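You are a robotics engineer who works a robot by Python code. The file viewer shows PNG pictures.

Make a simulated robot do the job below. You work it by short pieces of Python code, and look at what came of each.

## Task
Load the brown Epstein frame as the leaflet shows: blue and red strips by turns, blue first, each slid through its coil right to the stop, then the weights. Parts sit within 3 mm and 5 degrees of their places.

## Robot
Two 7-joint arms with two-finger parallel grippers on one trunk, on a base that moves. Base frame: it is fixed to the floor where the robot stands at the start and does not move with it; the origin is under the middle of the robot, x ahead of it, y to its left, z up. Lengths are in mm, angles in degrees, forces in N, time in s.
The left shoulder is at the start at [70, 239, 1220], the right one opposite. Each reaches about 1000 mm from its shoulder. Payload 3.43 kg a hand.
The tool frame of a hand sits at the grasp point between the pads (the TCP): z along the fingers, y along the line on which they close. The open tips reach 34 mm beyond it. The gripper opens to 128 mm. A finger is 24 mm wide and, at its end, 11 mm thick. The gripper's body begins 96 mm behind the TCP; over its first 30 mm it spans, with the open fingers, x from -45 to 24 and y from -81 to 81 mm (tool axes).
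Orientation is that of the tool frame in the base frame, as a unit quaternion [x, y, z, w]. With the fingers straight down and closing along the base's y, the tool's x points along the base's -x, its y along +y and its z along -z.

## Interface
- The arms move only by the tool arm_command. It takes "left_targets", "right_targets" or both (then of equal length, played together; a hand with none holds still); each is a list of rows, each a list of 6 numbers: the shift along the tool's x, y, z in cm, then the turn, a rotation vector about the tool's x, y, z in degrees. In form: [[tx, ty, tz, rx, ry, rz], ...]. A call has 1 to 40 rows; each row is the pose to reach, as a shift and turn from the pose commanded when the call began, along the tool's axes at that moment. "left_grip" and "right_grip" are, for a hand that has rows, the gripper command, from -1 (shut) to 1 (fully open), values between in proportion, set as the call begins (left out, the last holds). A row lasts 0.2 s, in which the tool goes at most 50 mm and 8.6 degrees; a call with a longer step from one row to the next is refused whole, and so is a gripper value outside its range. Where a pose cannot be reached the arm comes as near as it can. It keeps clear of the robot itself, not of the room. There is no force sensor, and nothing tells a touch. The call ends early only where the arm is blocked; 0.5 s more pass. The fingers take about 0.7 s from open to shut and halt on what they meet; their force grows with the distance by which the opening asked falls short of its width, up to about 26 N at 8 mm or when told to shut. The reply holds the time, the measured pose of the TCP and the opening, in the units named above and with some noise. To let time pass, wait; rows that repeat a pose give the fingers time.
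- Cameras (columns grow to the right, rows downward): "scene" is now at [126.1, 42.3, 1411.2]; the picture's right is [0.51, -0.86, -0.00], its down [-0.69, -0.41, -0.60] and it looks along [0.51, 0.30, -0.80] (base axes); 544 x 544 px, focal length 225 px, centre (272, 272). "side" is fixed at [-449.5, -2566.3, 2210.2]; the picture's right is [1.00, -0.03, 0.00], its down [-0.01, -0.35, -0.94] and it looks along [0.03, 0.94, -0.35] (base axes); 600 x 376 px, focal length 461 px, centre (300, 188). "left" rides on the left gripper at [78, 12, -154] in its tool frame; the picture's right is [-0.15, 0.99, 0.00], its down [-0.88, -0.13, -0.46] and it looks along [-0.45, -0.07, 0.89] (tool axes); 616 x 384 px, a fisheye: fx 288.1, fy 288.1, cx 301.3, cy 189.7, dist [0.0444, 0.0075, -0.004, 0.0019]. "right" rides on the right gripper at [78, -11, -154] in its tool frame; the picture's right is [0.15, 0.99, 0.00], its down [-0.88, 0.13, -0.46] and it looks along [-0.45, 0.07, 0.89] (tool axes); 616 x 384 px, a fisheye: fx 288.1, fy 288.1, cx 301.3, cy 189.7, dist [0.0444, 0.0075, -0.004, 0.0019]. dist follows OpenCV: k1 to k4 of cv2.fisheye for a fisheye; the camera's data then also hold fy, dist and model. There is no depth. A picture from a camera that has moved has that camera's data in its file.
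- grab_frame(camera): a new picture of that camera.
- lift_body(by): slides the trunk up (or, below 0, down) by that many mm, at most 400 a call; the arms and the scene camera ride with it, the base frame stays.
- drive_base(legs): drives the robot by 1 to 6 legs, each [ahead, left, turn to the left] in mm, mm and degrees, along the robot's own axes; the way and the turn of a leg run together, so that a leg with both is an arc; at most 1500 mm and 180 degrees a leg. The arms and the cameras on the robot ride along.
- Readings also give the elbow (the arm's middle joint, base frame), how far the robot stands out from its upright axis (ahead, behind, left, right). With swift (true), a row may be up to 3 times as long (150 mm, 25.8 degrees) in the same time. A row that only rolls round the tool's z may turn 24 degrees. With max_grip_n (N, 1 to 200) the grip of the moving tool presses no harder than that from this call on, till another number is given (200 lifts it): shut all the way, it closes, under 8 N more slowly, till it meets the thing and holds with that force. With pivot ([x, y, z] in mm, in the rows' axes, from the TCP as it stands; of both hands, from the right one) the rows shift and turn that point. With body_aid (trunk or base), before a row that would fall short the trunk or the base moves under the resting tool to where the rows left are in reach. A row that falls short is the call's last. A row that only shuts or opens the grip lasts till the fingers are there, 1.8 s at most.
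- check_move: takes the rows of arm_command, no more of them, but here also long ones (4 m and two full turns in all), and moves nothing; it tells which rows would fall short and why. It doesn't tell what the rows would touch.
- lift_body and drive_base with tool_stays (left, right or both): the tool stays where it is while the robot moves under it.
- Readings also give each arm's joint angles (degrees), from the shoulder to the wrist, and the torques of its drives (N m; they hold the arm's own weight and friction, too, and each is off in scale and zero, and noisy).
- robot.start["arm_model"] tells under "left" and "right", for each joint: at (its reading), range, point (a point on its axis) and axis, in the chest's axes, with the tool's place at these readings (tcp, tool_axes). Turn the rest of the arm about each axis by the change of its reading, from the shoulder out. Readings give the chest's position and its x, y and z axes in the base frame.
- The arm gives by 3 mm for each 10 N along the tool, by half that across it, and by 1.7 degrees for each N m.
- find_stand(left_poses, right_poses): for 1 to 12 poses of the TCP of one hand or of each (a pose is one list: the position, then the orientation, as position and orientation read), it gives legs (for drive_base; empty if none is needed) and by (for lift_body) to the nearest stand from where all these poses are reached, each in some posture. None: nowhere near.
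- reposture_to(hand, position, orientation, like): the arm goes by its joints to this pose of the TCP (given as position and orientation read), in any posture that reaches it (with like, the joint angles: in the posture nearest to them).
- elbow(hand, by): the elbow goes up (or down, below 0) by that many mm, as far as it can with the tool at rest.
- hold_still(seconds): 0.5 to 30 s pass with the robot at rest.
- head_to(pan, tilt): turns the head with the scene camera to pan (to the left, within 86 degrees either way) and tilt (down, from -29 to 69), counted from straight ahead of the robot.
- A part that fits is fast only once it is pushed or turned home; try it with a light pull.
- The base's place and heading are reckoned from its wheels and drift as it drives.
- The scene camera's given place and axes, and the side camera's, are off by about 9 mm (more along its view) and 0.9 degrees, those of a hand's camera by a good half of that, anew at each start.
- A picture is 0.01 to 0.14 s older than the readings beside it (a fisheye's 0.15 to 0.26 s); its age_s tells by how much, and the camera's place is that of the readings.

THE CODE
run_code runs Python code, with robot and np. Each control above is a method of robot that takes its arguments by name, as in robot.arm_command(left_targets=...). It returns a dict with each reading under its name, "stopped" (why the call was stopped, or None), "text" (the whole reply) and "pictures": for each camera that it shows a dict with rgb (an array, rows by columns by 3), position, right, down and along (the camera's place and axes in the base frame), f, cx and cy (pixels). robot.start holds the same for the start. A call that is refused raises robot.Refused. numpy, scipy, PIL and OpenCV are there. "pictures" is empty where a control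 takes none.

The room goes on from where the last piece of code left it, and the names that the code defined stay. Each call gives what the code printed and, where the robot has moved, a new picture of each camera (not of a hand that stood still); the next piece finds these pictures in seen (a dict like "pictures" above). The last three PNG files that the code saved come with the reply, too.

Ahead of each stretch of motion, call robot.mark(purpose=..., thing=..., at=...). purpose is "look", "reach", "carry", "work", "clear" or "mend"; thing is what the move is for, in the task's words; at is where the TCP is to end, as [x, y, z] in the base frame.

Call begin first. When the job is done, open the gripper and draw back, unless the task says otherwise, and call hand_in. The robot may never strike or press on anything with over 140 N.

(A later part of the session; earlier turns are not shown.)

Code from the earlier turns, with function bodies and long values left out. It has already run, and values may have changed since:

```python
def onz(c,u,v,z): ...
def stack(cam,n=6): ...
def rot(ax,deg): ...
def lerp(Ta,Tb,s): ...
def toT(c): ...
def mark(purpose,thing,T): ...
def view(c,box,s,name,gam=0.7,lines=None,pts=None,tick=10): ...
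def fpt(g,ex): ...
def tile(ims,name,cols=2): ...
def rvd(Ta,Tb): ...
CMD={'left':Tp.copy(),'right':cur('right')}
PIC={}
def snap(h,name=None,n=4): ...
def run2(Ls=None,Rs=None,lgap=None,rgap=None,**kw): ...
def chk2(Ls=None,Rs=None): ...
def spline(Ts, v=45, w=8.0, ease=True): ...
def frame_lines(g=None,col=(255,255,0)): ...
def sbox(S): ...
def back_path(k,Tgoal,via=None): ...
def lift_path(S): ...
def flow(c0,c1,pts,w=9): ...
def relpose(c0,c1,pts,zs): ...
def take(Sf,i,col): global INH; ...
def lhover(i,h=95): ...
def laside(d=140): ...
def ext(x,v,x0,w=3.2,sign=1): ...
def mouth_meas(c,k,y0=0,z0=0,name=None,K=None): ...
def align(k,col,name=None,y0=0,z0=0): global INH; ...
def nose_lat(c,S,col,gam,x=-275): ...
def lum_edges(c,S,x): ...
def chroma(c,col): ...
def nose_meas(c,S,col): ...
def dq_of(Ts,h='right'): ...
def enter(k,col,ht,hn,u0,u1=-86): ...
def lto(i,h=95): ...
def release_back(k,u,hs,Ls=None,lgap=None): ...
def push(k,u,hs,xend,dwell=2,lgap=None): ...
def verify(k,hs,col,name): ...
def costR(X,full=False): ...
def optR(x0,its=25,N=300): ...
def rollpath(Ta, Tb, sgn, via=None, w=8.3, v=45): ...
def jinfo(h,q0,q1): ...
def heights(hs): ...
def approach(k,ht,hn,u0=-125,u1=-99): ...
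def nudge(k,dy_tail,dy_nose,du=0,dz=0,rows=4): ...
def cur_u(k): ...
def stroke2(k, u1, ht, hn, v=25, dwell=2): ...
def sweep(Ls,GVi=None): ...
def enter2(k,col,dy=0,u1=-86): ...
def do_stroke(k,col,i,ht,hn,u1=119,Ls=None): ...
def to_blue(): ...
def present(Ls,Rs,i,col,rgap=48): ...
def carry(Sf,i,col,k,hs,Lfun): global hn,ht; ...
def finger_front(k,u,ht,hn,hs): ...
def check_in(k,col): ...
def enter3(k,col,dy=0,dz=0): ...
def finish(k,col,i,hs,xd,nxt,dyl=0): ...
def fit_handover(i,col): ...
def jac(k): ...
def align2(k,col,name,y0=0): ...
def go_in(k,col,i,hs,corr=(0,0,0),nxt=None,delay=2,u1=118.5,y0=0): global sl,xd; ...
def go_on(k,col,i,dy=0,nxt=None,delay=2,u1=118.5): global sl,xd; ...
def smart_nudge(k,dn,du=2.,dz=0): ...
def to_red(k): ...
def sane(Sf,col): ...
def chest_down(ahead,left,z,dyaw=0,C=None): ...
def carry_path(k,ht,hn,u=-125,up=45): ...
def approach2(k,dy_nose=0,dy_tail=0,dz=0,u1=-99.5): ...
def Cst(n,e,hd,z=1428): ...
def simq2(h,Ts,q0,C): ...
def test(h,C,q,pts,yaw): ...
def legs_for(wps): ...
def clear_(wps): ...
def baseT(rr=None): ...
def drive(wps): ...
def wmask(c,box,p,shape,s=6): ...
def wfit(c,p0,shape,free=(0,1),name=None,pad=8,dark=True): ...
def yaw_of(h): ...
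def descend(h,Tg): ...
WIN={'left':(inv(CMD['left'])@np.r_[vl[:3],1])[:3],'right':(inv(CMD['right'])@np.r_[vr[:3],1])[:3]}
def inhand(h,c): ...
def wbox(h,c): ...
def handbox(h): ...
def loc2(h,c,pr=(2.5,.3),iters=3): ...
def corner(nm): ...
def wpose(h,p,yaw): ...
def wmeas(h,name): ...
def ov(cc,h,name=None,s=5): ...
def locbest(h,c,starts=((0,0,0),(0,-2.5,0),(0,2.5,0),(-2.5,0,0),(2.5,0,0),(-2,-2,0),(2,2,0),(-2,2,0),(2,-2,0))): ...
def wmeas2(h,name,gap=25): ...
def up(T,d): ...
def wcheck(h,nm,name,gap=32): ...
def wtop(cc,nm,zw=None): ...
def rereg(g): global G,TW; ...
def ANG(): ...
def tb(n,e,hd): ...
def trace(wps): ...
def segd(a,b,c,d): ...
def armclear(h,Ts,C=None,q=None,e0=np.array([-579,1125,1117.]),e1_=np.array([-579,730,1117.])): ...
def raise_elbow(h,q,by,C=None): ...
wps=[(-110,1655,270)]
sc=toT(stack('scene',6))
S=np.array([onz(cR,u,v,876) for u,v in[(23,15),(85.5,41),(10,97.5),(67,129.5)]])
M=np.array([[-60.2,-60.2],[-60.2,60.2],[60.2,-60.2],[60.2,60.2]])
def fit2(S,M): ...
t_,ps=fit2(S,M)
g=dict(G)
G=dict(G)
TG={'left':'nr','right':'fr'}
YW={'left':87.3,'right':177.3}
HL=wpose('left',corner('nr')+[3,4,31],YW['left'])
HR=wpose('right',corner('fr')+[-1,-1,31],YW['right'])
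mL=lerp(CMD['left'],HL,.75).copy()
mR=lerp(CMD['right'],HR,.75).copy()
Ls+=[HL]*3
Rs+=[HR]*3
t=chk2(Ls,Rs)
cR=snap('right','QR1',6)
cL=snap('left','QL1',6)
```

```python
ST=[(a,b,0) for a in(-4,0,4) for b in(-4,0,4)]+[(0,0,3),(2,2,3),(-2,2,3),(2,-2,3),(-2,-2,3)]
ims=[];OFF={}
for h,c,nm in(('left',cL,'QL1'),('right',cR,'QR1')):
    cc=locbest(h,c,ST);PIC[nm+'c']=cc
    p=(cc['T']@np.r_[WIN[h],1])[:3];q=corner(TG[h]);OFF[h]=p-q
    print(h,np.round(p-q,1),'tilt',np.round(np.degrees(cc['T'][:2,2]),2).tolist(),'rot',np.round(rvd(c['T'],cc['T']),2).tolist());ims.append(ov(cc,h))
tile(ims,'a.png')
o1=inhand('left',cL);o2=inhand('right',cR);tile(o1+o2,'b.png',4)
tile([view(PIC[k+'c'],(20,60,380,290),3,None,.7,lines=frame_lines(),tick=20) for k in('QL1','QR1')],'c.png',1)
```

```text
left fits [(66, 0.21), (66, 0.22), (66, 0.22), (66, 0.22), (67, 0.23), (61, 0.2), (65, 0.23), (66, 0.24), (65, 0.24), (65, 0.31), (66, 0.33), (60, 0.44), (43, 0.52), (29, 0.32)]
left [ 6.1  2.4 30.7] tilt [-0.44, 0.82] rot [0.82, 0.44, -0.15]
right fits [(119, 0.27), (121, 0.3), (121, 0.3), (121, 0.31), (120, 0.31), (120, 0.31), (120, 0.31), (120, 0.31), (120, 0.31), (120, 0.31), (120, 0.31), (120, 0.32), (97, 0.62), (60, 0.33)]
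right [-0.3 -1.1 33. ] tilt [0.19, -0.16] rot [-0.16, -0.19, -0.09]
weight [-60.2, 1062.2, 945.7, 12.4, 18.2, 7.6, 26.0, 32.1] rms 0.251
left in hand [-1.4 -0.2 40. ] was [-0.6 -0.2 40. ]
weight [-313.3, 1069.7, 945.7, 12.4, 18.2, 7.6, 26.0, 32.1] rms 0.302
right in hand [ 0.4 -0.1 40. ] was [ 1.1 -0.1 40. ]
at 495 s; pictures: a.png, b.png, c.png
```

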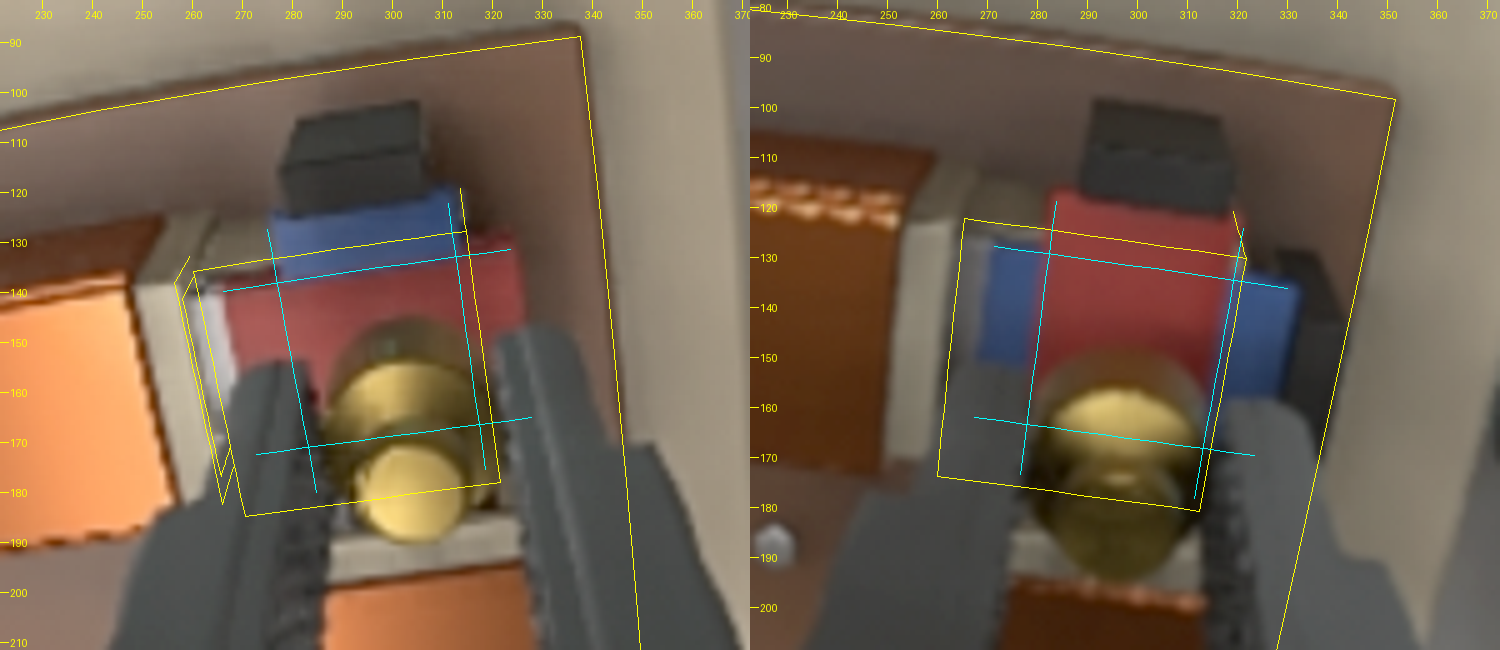

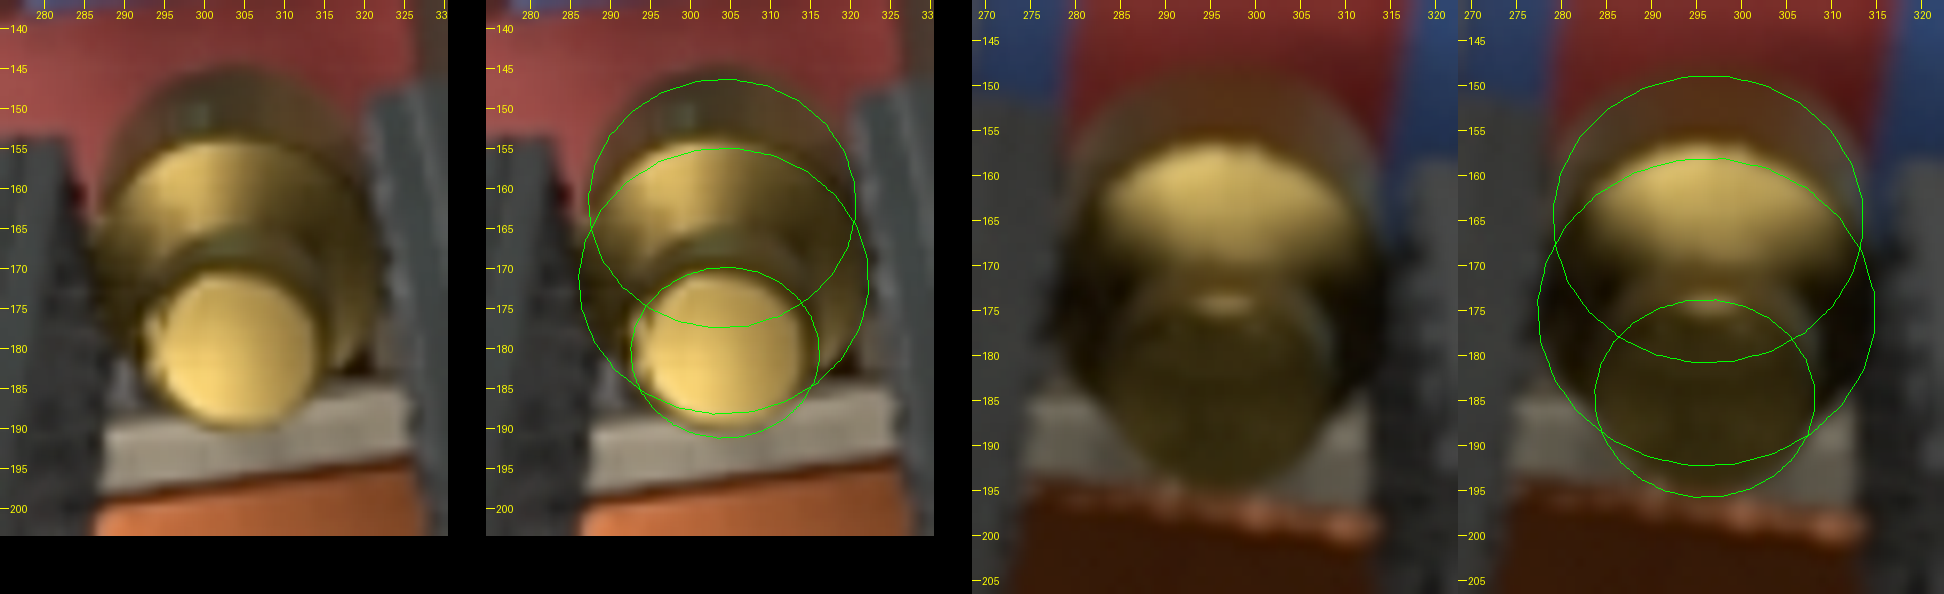

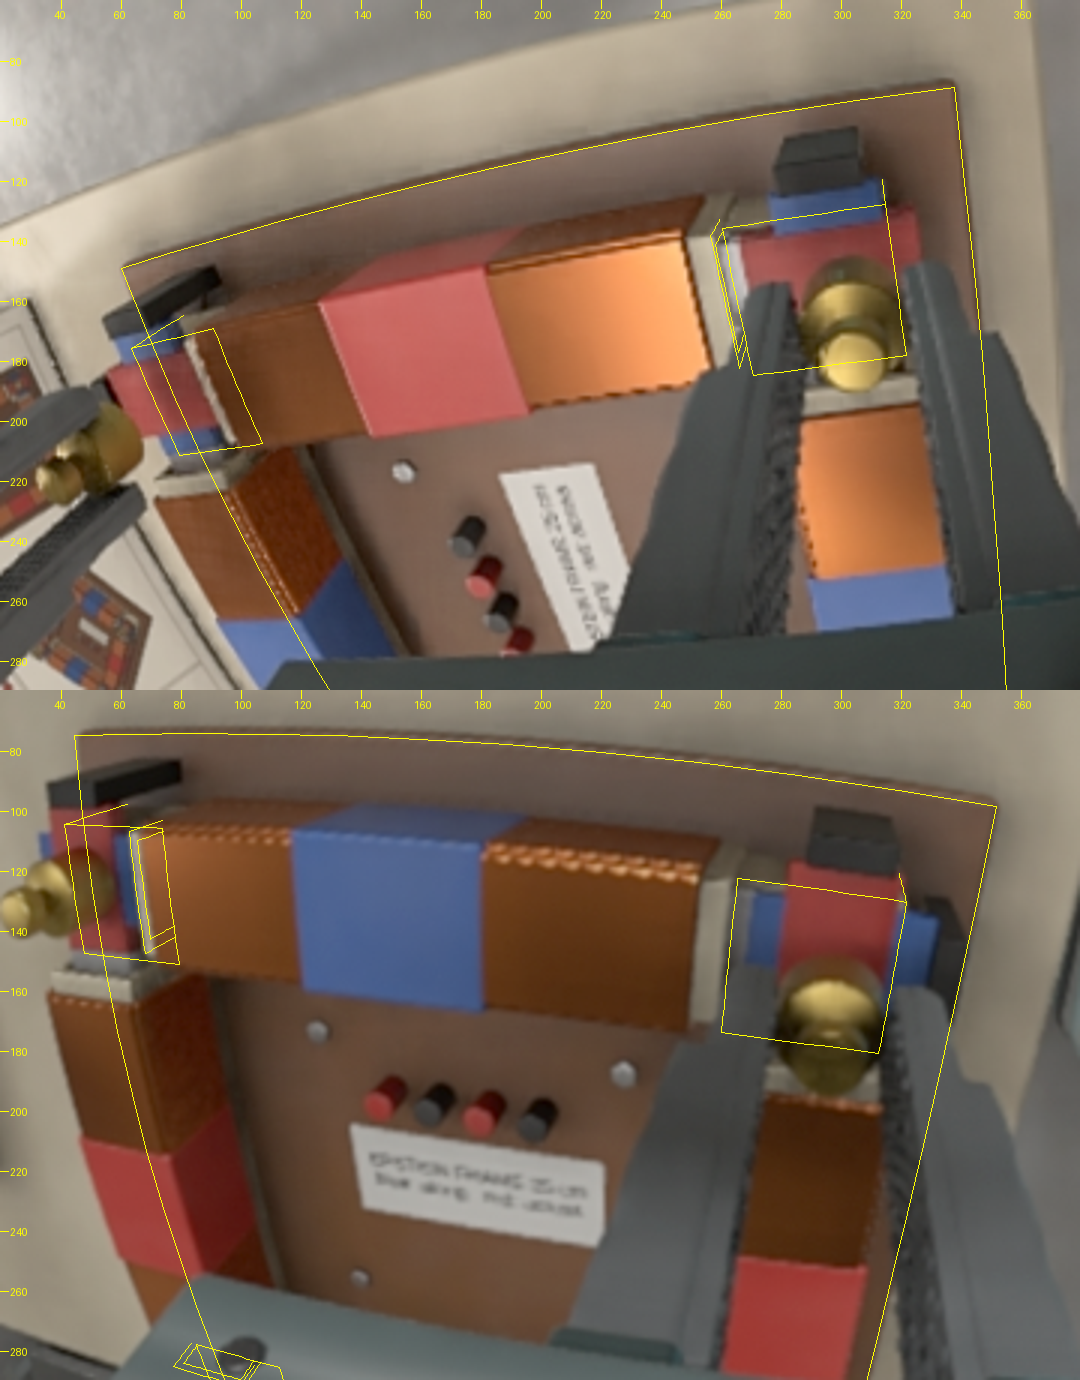

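```python
TL=CMD['left'].copy();TL[:3,3]+=[-OFF['left'][0],-OFF['left'][1],-29.8]
TR=CMD['right'].copy();TR[:3,3]+=[-OFF['right'][0],-OFF['right'][1],-31.0]
Ls=descend('left',TL);Rs=descend('right',TR)
Ls+=[TL]*3;Rs+=[TR]*3
mark('carry','weights onto the two right corners',TL)
run2(Ls,Rs)
a,i1=wmeas2('left','QL2');b,i2=wmeas2('right','QR2');tile([i1,i2],'a.png')
for k in('QL1','QL2','QR1','QR2'):
    c=PIC[k];cc=PIC[k+'c'];print(k,'cmd',np.round(c['T'][:3,3],1),'read',np.round(c['Tread'][:3,3],1),'cam',np.round(c['Tcam'][:3,3],1),'fit',np.round(cc['T'][:3,3],1))
```

```text
left t=497.1 stopped None at [ -58.6 1055.2  956.9] err [ 7.5 -5.9  1. ] [0.52, -0.06, -0.01] read-cam [-1.9  0.7  0.3] gap 25.2 q [84, 15, -119, 88, 85, -59, 73]
!!! clock: 497.1
left_position: [1364.5, 753.8, 957.2]
left_orientation: [0.891, 0.455, 0.004, -0.002]
left_finger_gap: 25.2
left_joint angles: [84.5, 15.2, -119.4, 88.1, 85.2, -59.2, 72.9]
left_joint torques: [25.81, 0.7, 14.17, -0.7, 0.0, 0.97, 0.21]
left_elbow: [1649.9, 693.0, 1370.0]
right_position: [1163.6, 898.7, 957.6]
right_orientation: [0.307, 0.952, 0.0, 0.0]
right_finger_gap: 24.7
right_joi
right t=497.1 stopped None at [-307.6 1067.8  958.1] err [ 5.  -3.1  3.4] [-0.1, 0.05, 0.17] read-cam [-0.3 -1.  -0.5] gap 24.7 q [49, 34, -65, 98, -123, 93, 148]
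!!! clock: 497.1
left_position: [1364.5, 753.8, 957.2]
left_orientation: [0.891, 0.455, 0.004, -0.002]
left_finger_gap: 25.2
left_joint angles: [84.5, 15.2, -119.4, 88.1, 85.2, -59.2, 72.9]
left_joint torques: [25.81, 0.7, 14.17, -0.7, 0.0, 0.97, 0.21]
left_elbow: [1649.9, 693.0, 1370.0]
right_position: [1163.6, 898.7, 957.6]
right_orientation: [0.307, 0.952, 0.0, 0.0]
right_finger_gap: 24.7
right_joi
left fits [(54, 0.2), (54, 0.2), (49, 0.16), (54, 0.21), (52, 0.2), (49, 0.18), (48, 0.19), (42, 0.32), (33, 0.4)]
left weight bottom from its place [-1.3 -1.   0.2] tilt [-0.46, 0.66]
right fits [(102, 0.4), (102, 0.4), (102, 0.4), (102, 0.41), (102, 0.41), (102, 0.41), (102, 0.41), (102, 0.41), (102, 0.41)]
right weight bottom from its place [-1.  -0.1  2.9] tilt [0.12, -0.49]
QL1 cmd [ -60.  1063.6  985.7] read [ -53.9 1058.7  986.4] cam [ -52.8 1058.9  986.8] fit [ -56.6 1061.4  985.4]
QL2 cmd [ -66.1 1061.2  955.9] read [ -60.5 1056.   957.2] cam [ -58.6 1055.2  956.9] fit [ -64.  1058.1  955. ]
QR1 cmd [-312.9 1069.8  985.7] read [-307.1 1066.5  988.2] cam [-305.9 1067.   986.5] fit [-312.3 1069.8  987.7]
QR2 cmd [-312.6 1070.9  954.7] read [-308.  1066.8  957.6] cam [-307.6 1067.8  958.1] fit [-312.9 1071.   957.7]
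at 497 s; pictures: scene, right, left, side, a.png
```

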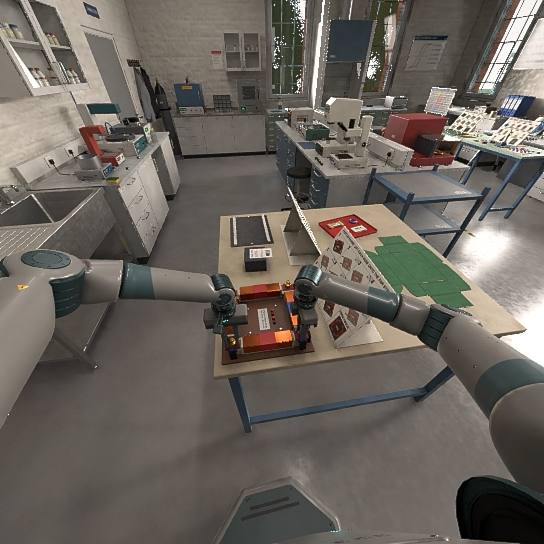

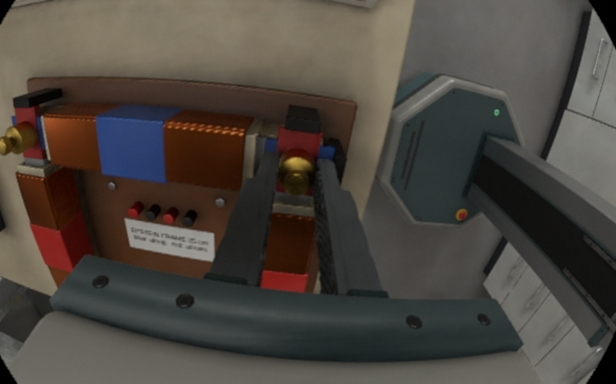

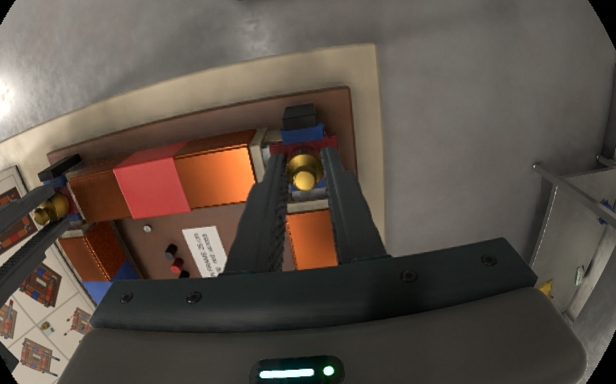

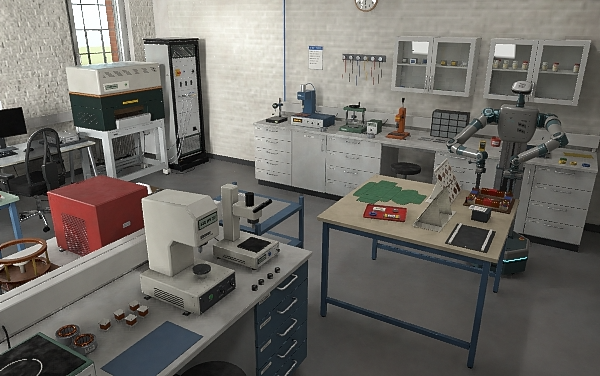

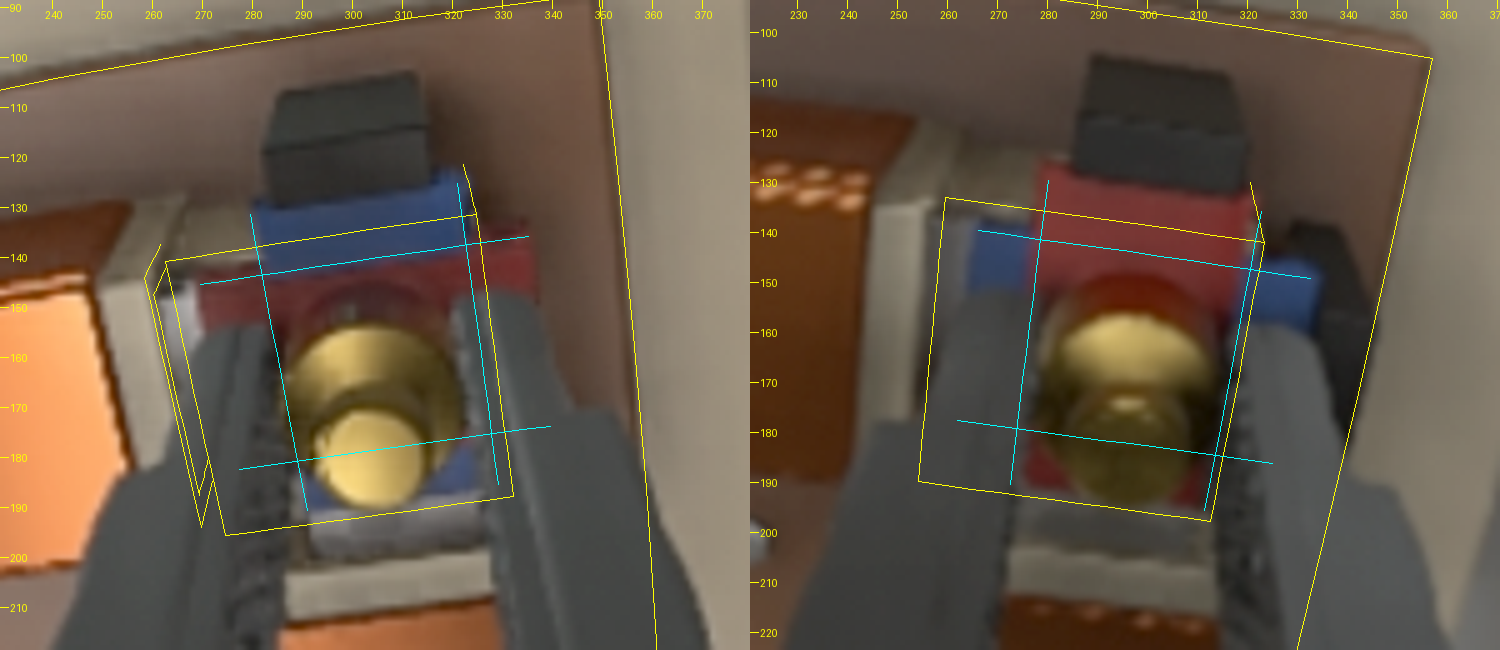

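```python
TL=CMD['left'].copy();TR=CMD['right'].copy()
mark('clear','weights on the two right corners',up(TL,58))
ds=[0,0,0,4,16,35,51,58,58,58]
run2([up(TL,d) for d in ds],[up(TR,d) for d in ds],lgap=32,rgap=31.5)
o1=wcheck('left','nr','QL3');o2=wcheck('right','fr','QR3');o3=wtop(PIC['QL3c'],'nr');o4=wtop(PIC['QR3c'],'fr');tile([o1[1],o3[1],o2[1],o4[1]],'a.png',4)
tile([ov(PIC['QL3c'],'left'),ov(PIC['QR3c'],'right')],'b.png')
```

```text
left t=499.7 stopped None at [ -58.1 1054.2 1013.8] err [ 8.  -7.  -0.2] [0.54, -0.06, 0.1] read-cam [-1.7  1.1  0.8] gap 31.8 q [90, 17, -117, 93, 88, -63, 74]
!!! clock: 499.7
left_position: [1364.7, 752.8, 1014.6]
left_orientation: [0.891, 0.455, 0.005, -0.002]
left_finger_gap: 31.8
left_joint angles: [89.5, 16.8, -117.4, 92.6, 88.4, -62.6, 73.5]
left_joint torques: [26.83, 1.32, 15.22, -1.76, 0.04, 0.49, 0.16]
left_elbow: [1657.3, 684.3, 1410.8]
right_position: [1163.9, 897.8, 1014.7]
right_orientation: [0.307, 0.952, 0.0, 0.0]
right_finger_gap: 31.9
righ
right t=499.7 stopped None at [-308.  1068.4 1014.5] err [ 4.6 -2.4  1.8] [-0.06, 0.05, 0.17] read-cam [ 0.8 -2.3  0.2] gap 31.9 q [53, 35, -63, 102, -119, 99, 150]
!!! clock: 499.7
left_position: [1364.7, 752.8, 1014.6]
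left_orientation: [0.891, 0.455, 0.005, -0.002]
left_finger_gap: 31.8
left_joint angles: [89.5, 16.8, -117.4, 92.6, 88.4, -62.6, 73.5]
left_joint torques: [26.83, 1.32, 15.22, -1.76, 0.04, 0.49, 0.16]
left_elbow: [1657.3, 684.3, 1410.8]
right_position: [1163.9, 897.8, 1014.7]
right_orientation: [0.307, 0.952, 0.0, 0.0]
right_finger_gap: 31.9
righ
left fits [(70, 0.16), (70, 0.16), (71, 0.17), (71, 0.17), (71, 0.17), (88, 0.51), (67, 0.36), (66, 0.36), (63, 0.46)]
weight [-64.0, 1057.4, 917.0, 12.4, 18.2, 7.6, 26.0, 32.1] rms 0.137
nr weight off by [-0.8 -1.6]
right fits [(111, 0.3), (111, 0.3), (111, 0.3), (111, 0.31), (111, 0.31), (111, 0.31), (111, 0.31), (111, 0.31), (111, 0.31)]
weight [-311.7, 1070.5, 917.0, 12.4, 18.2, 7.6, 26.0, 32.1] rms 0.125
fr weight off by [ 1.3 -0.2]
weight [-63.4, 1060.2, 935.0, 12.4, 0.4, 7.6, 8.0, 14.1] rms 0.151
nr weight off by [-0.1  1.3]
weight [-314.5, 1070.0, 935.0, 12.4, 0.4, 7.6, 8.0, 14.1] rms 0.205
fr weight off by [-1.5 -0.7]
at 500 s; pictures: scene, right, left, side, a.png, b.png
```

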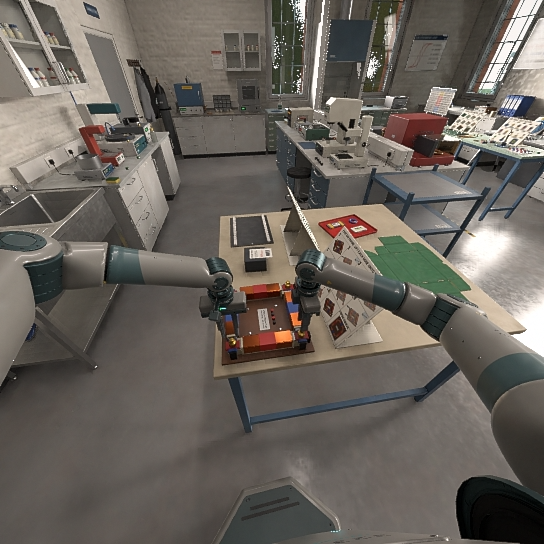

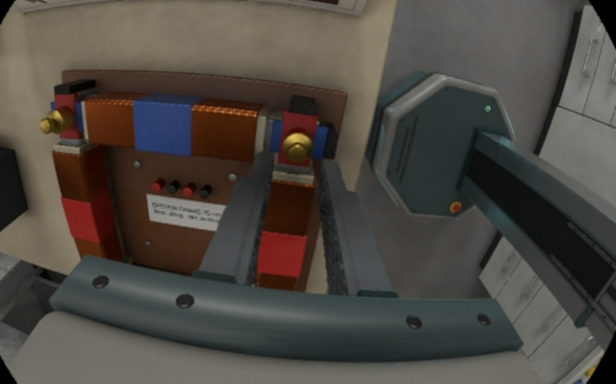

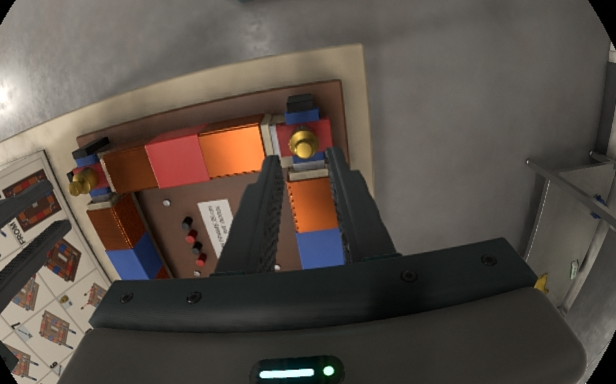

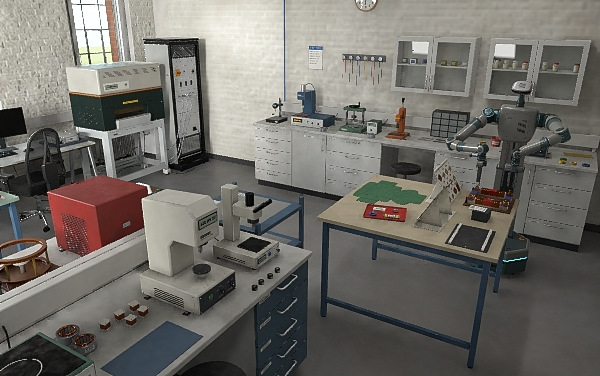

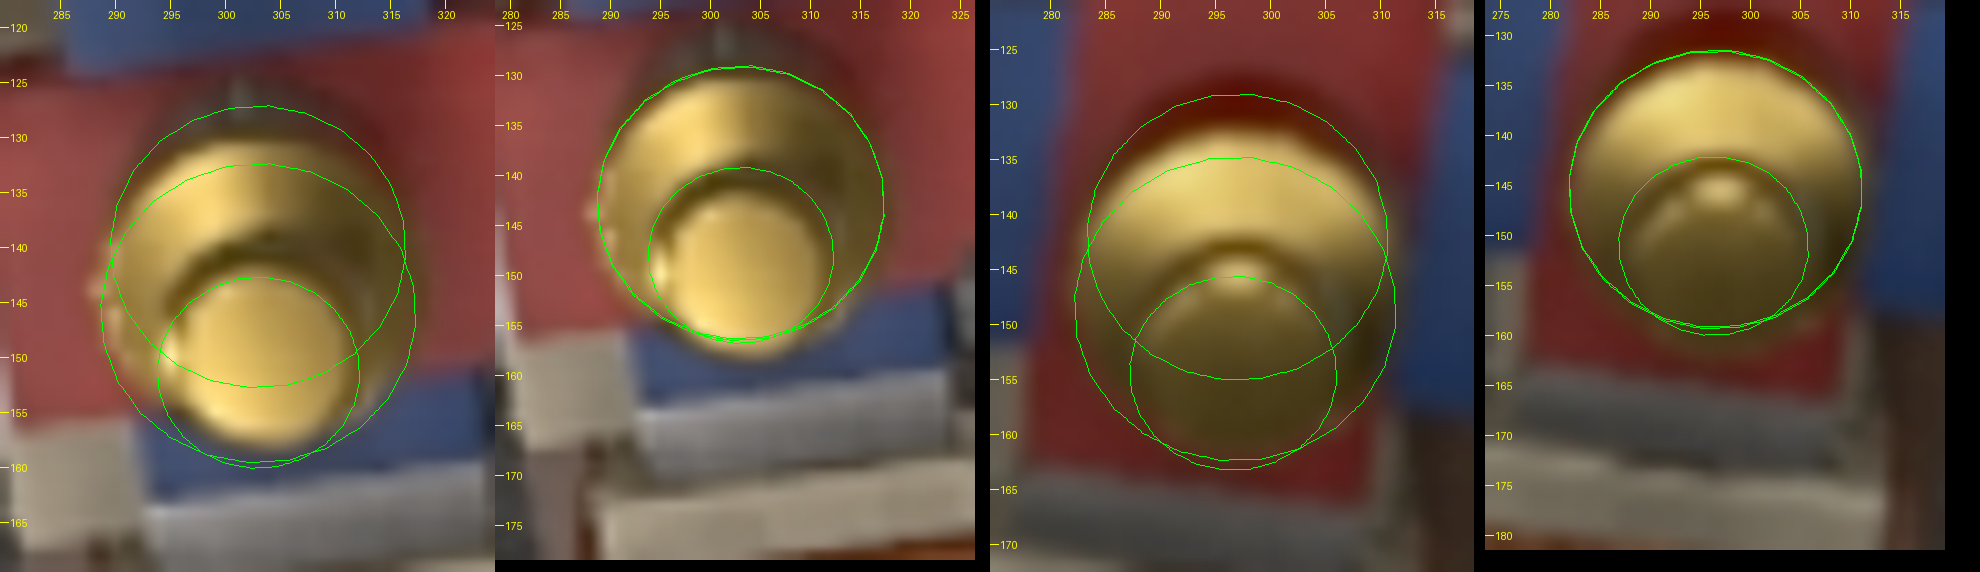

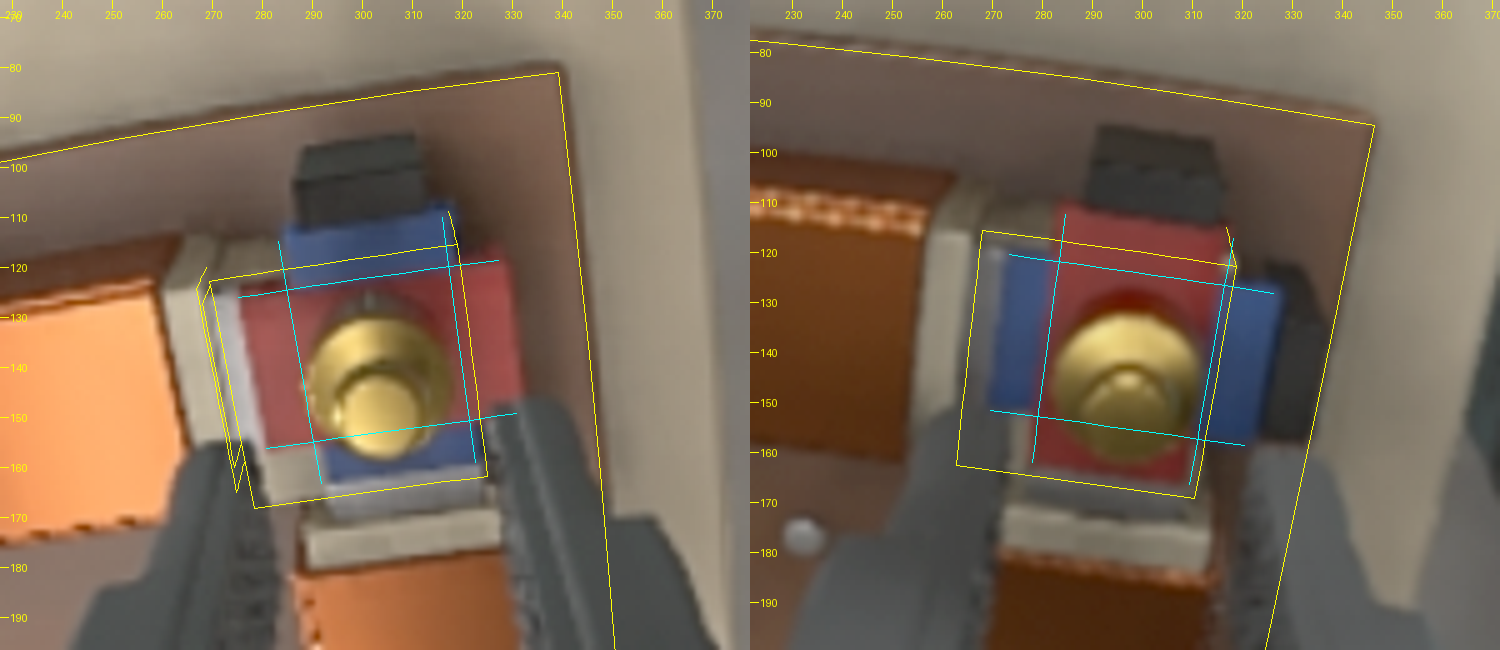

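```python
CL=chest_down(410,190,1070);CR=chest_down(400,-190,1070,100)
mL=up(CMD['left'],30);mL[1,3]+=30;mR=up(CMD['right'],30);mR[1,3]+=30
Ls=spline([CMD['left'],mL,CL]);Rs=spline([CMD['right'],mR,CR])
Ls+=[CL]*2;Rs+=[CR]*2
t=chk2(Ls,Rs);print(t);assert 'short' not in t
armclear('right',Rs,e0=np.array([-600,1140,1117.]),e1_=np.array([-620,745,1117.]))
mark('clear','hands away from the loaded frame',CL)
run2(Ls,Rs,lgap=100,rgap=100)
sc=toT(stack('scene',8));cR=snap('right','ER',8)
view(sc,(200,225,410,385),6,'a.png',.8)
view(PIC['D3L'],(0,235,110,384),7,'b.png',.8)
view(cR,(0,0,220,280),4,'c.png',.7,tick=20)
```

```text
every row is in reach
right axis distance upper/fore/hand [174. 164. 289.] q [  49.   43.  -64.  136. -114.  108.  162.] elbow [-621. 1314. 1217.] wrist [-304. 1241. 1306.] err [0. 0.]
left t=501.8 stopped None at [  83.1 1226.9 1070.6] err [ 6.7 -4.4  0.6] [0.37, 0.23, 0.12] read-cam [0.1 0.9 0.8] gap 100.0 q [99, 41, -125, 134, 74, -64, 95]
!!! clock: 501.8
left_position: [1578.9, 818.5, 1071.4]
left_orientation: [0.88, 0.475, 0.001, -0.003]
left_finger_gap: 100.0
left_joint angles: [98.9, 40.7, -124.9, 133.9, 74.0, -64.4, 94.8]
left_joint torques: [19.34, 0.45, 12.61, 0.24, 0.04, 0.52, 0.17]
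left_elbow: [1839.1, 660.0, 1462.6]
right_position: [1264.3, 1039.2, 1073.4]
right_orientation: [0.199, 0.98, 0.001, 0.0]
right_finger_gap: 99.9
ri
right t=501.8 stopped None at [-299.  1239.1 1073.3] err [ 4.6 -2.1  3.3] [0.07, -0.08, 0.24] read-cam [-2.   0.4  0.1] gap 99.9 q [52, 43, -67, 136, -112, 105, 164]
at 502 s; pictures: scene, right, left, side, a.png, b.png, c.png
```

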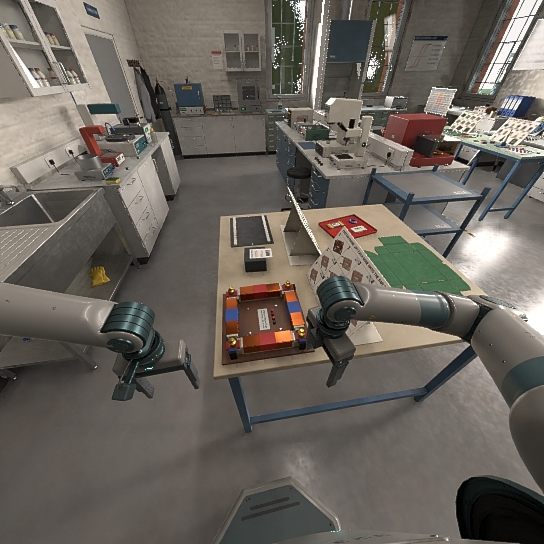

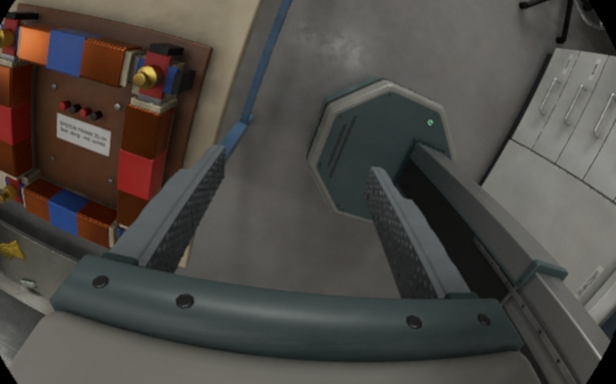

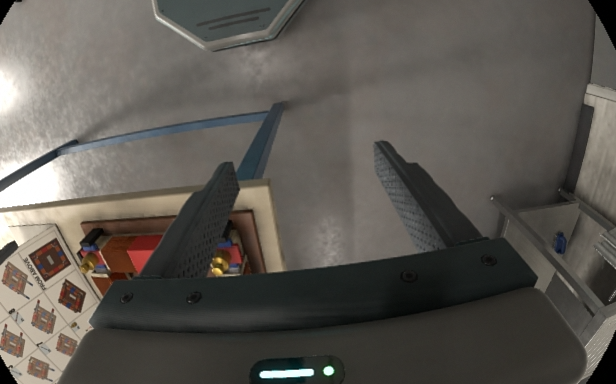

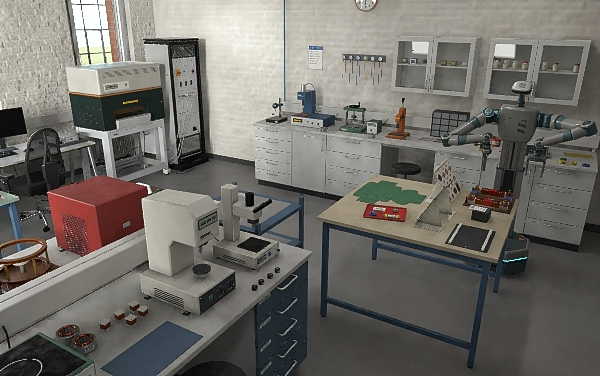

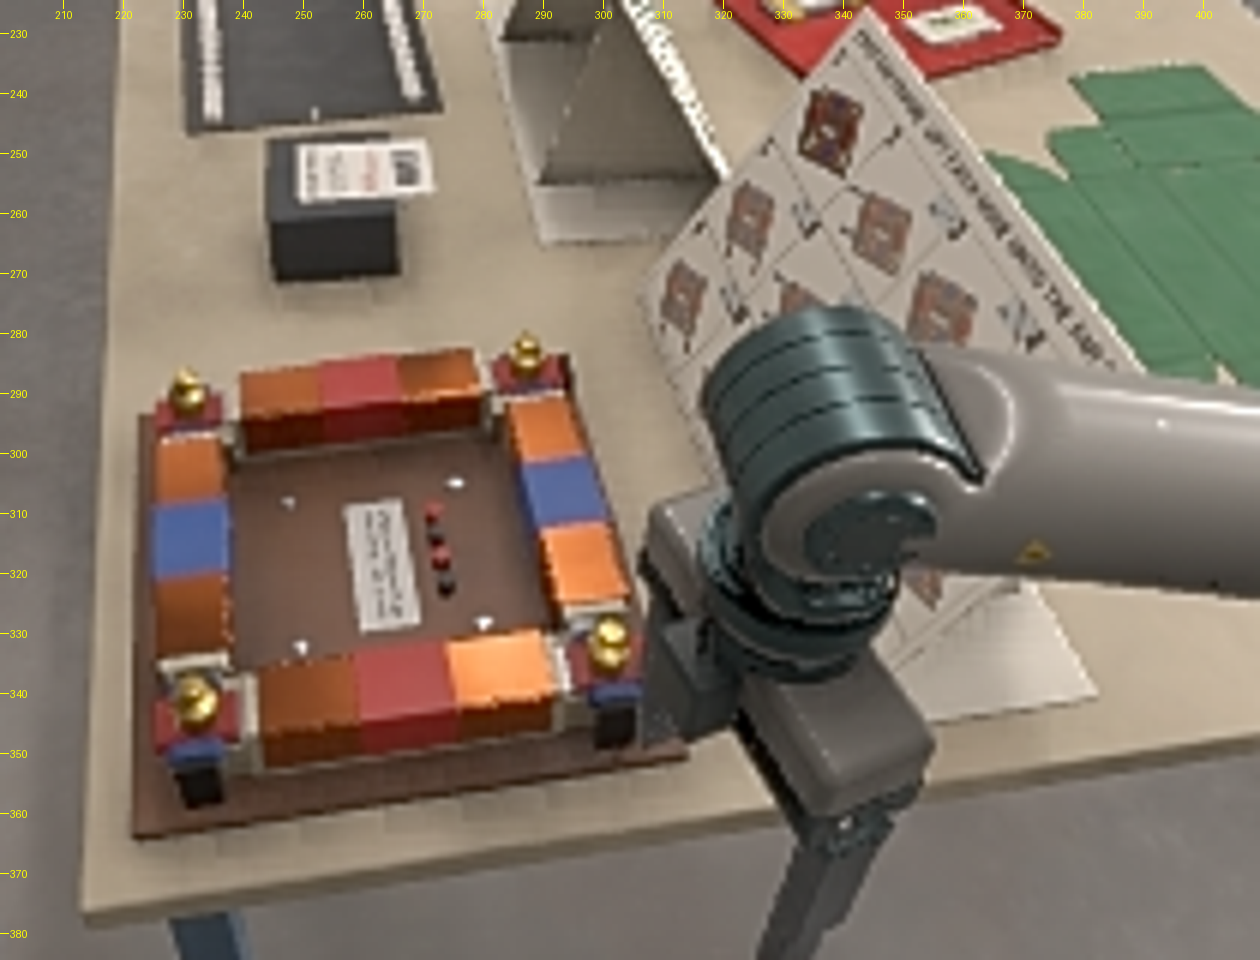

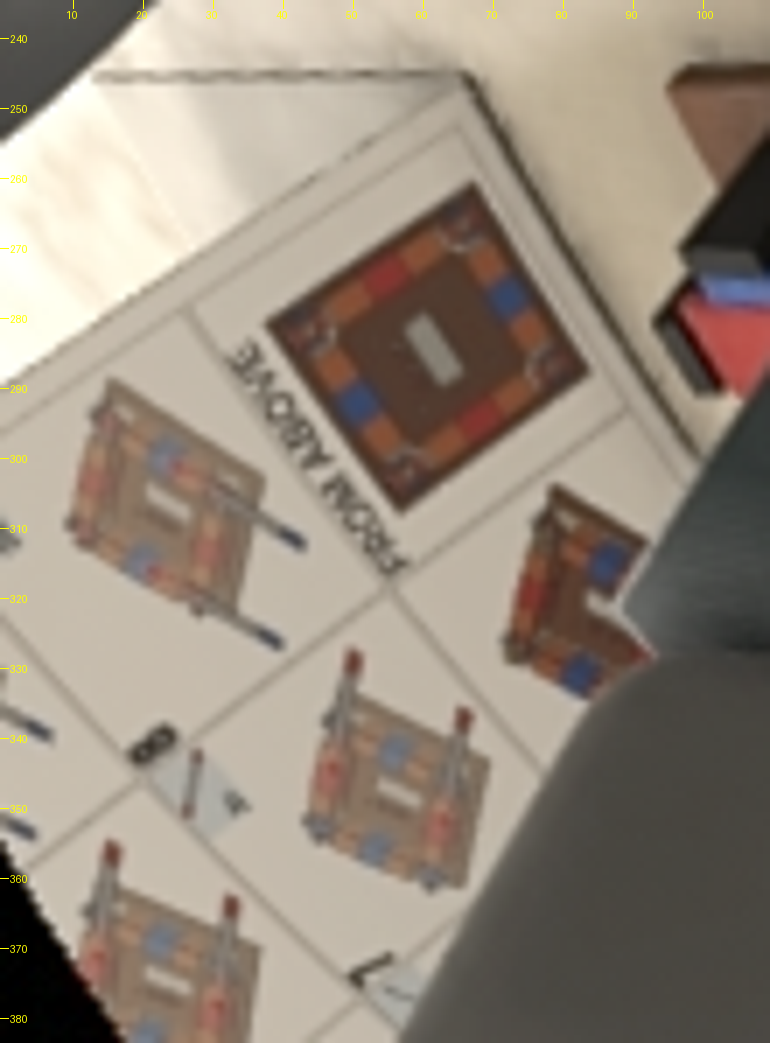

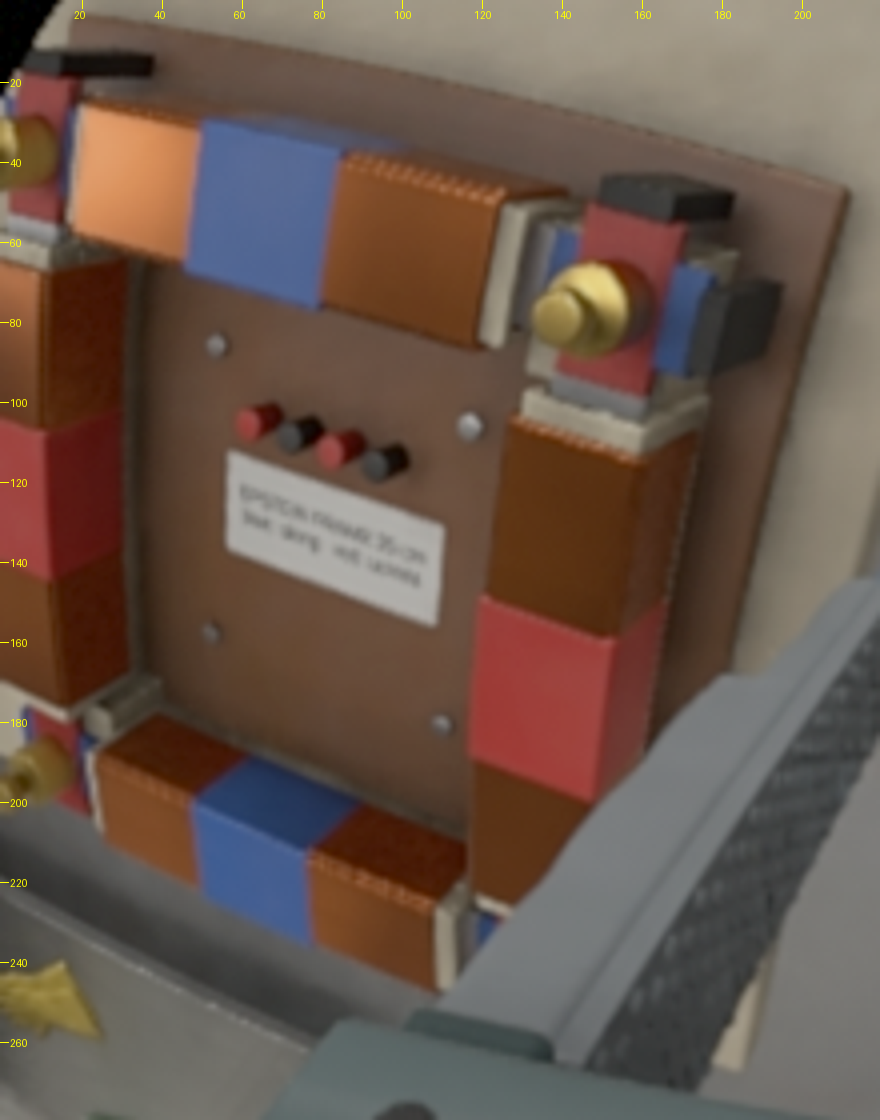

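Request:
hand_in()

```text
Handed in.
```

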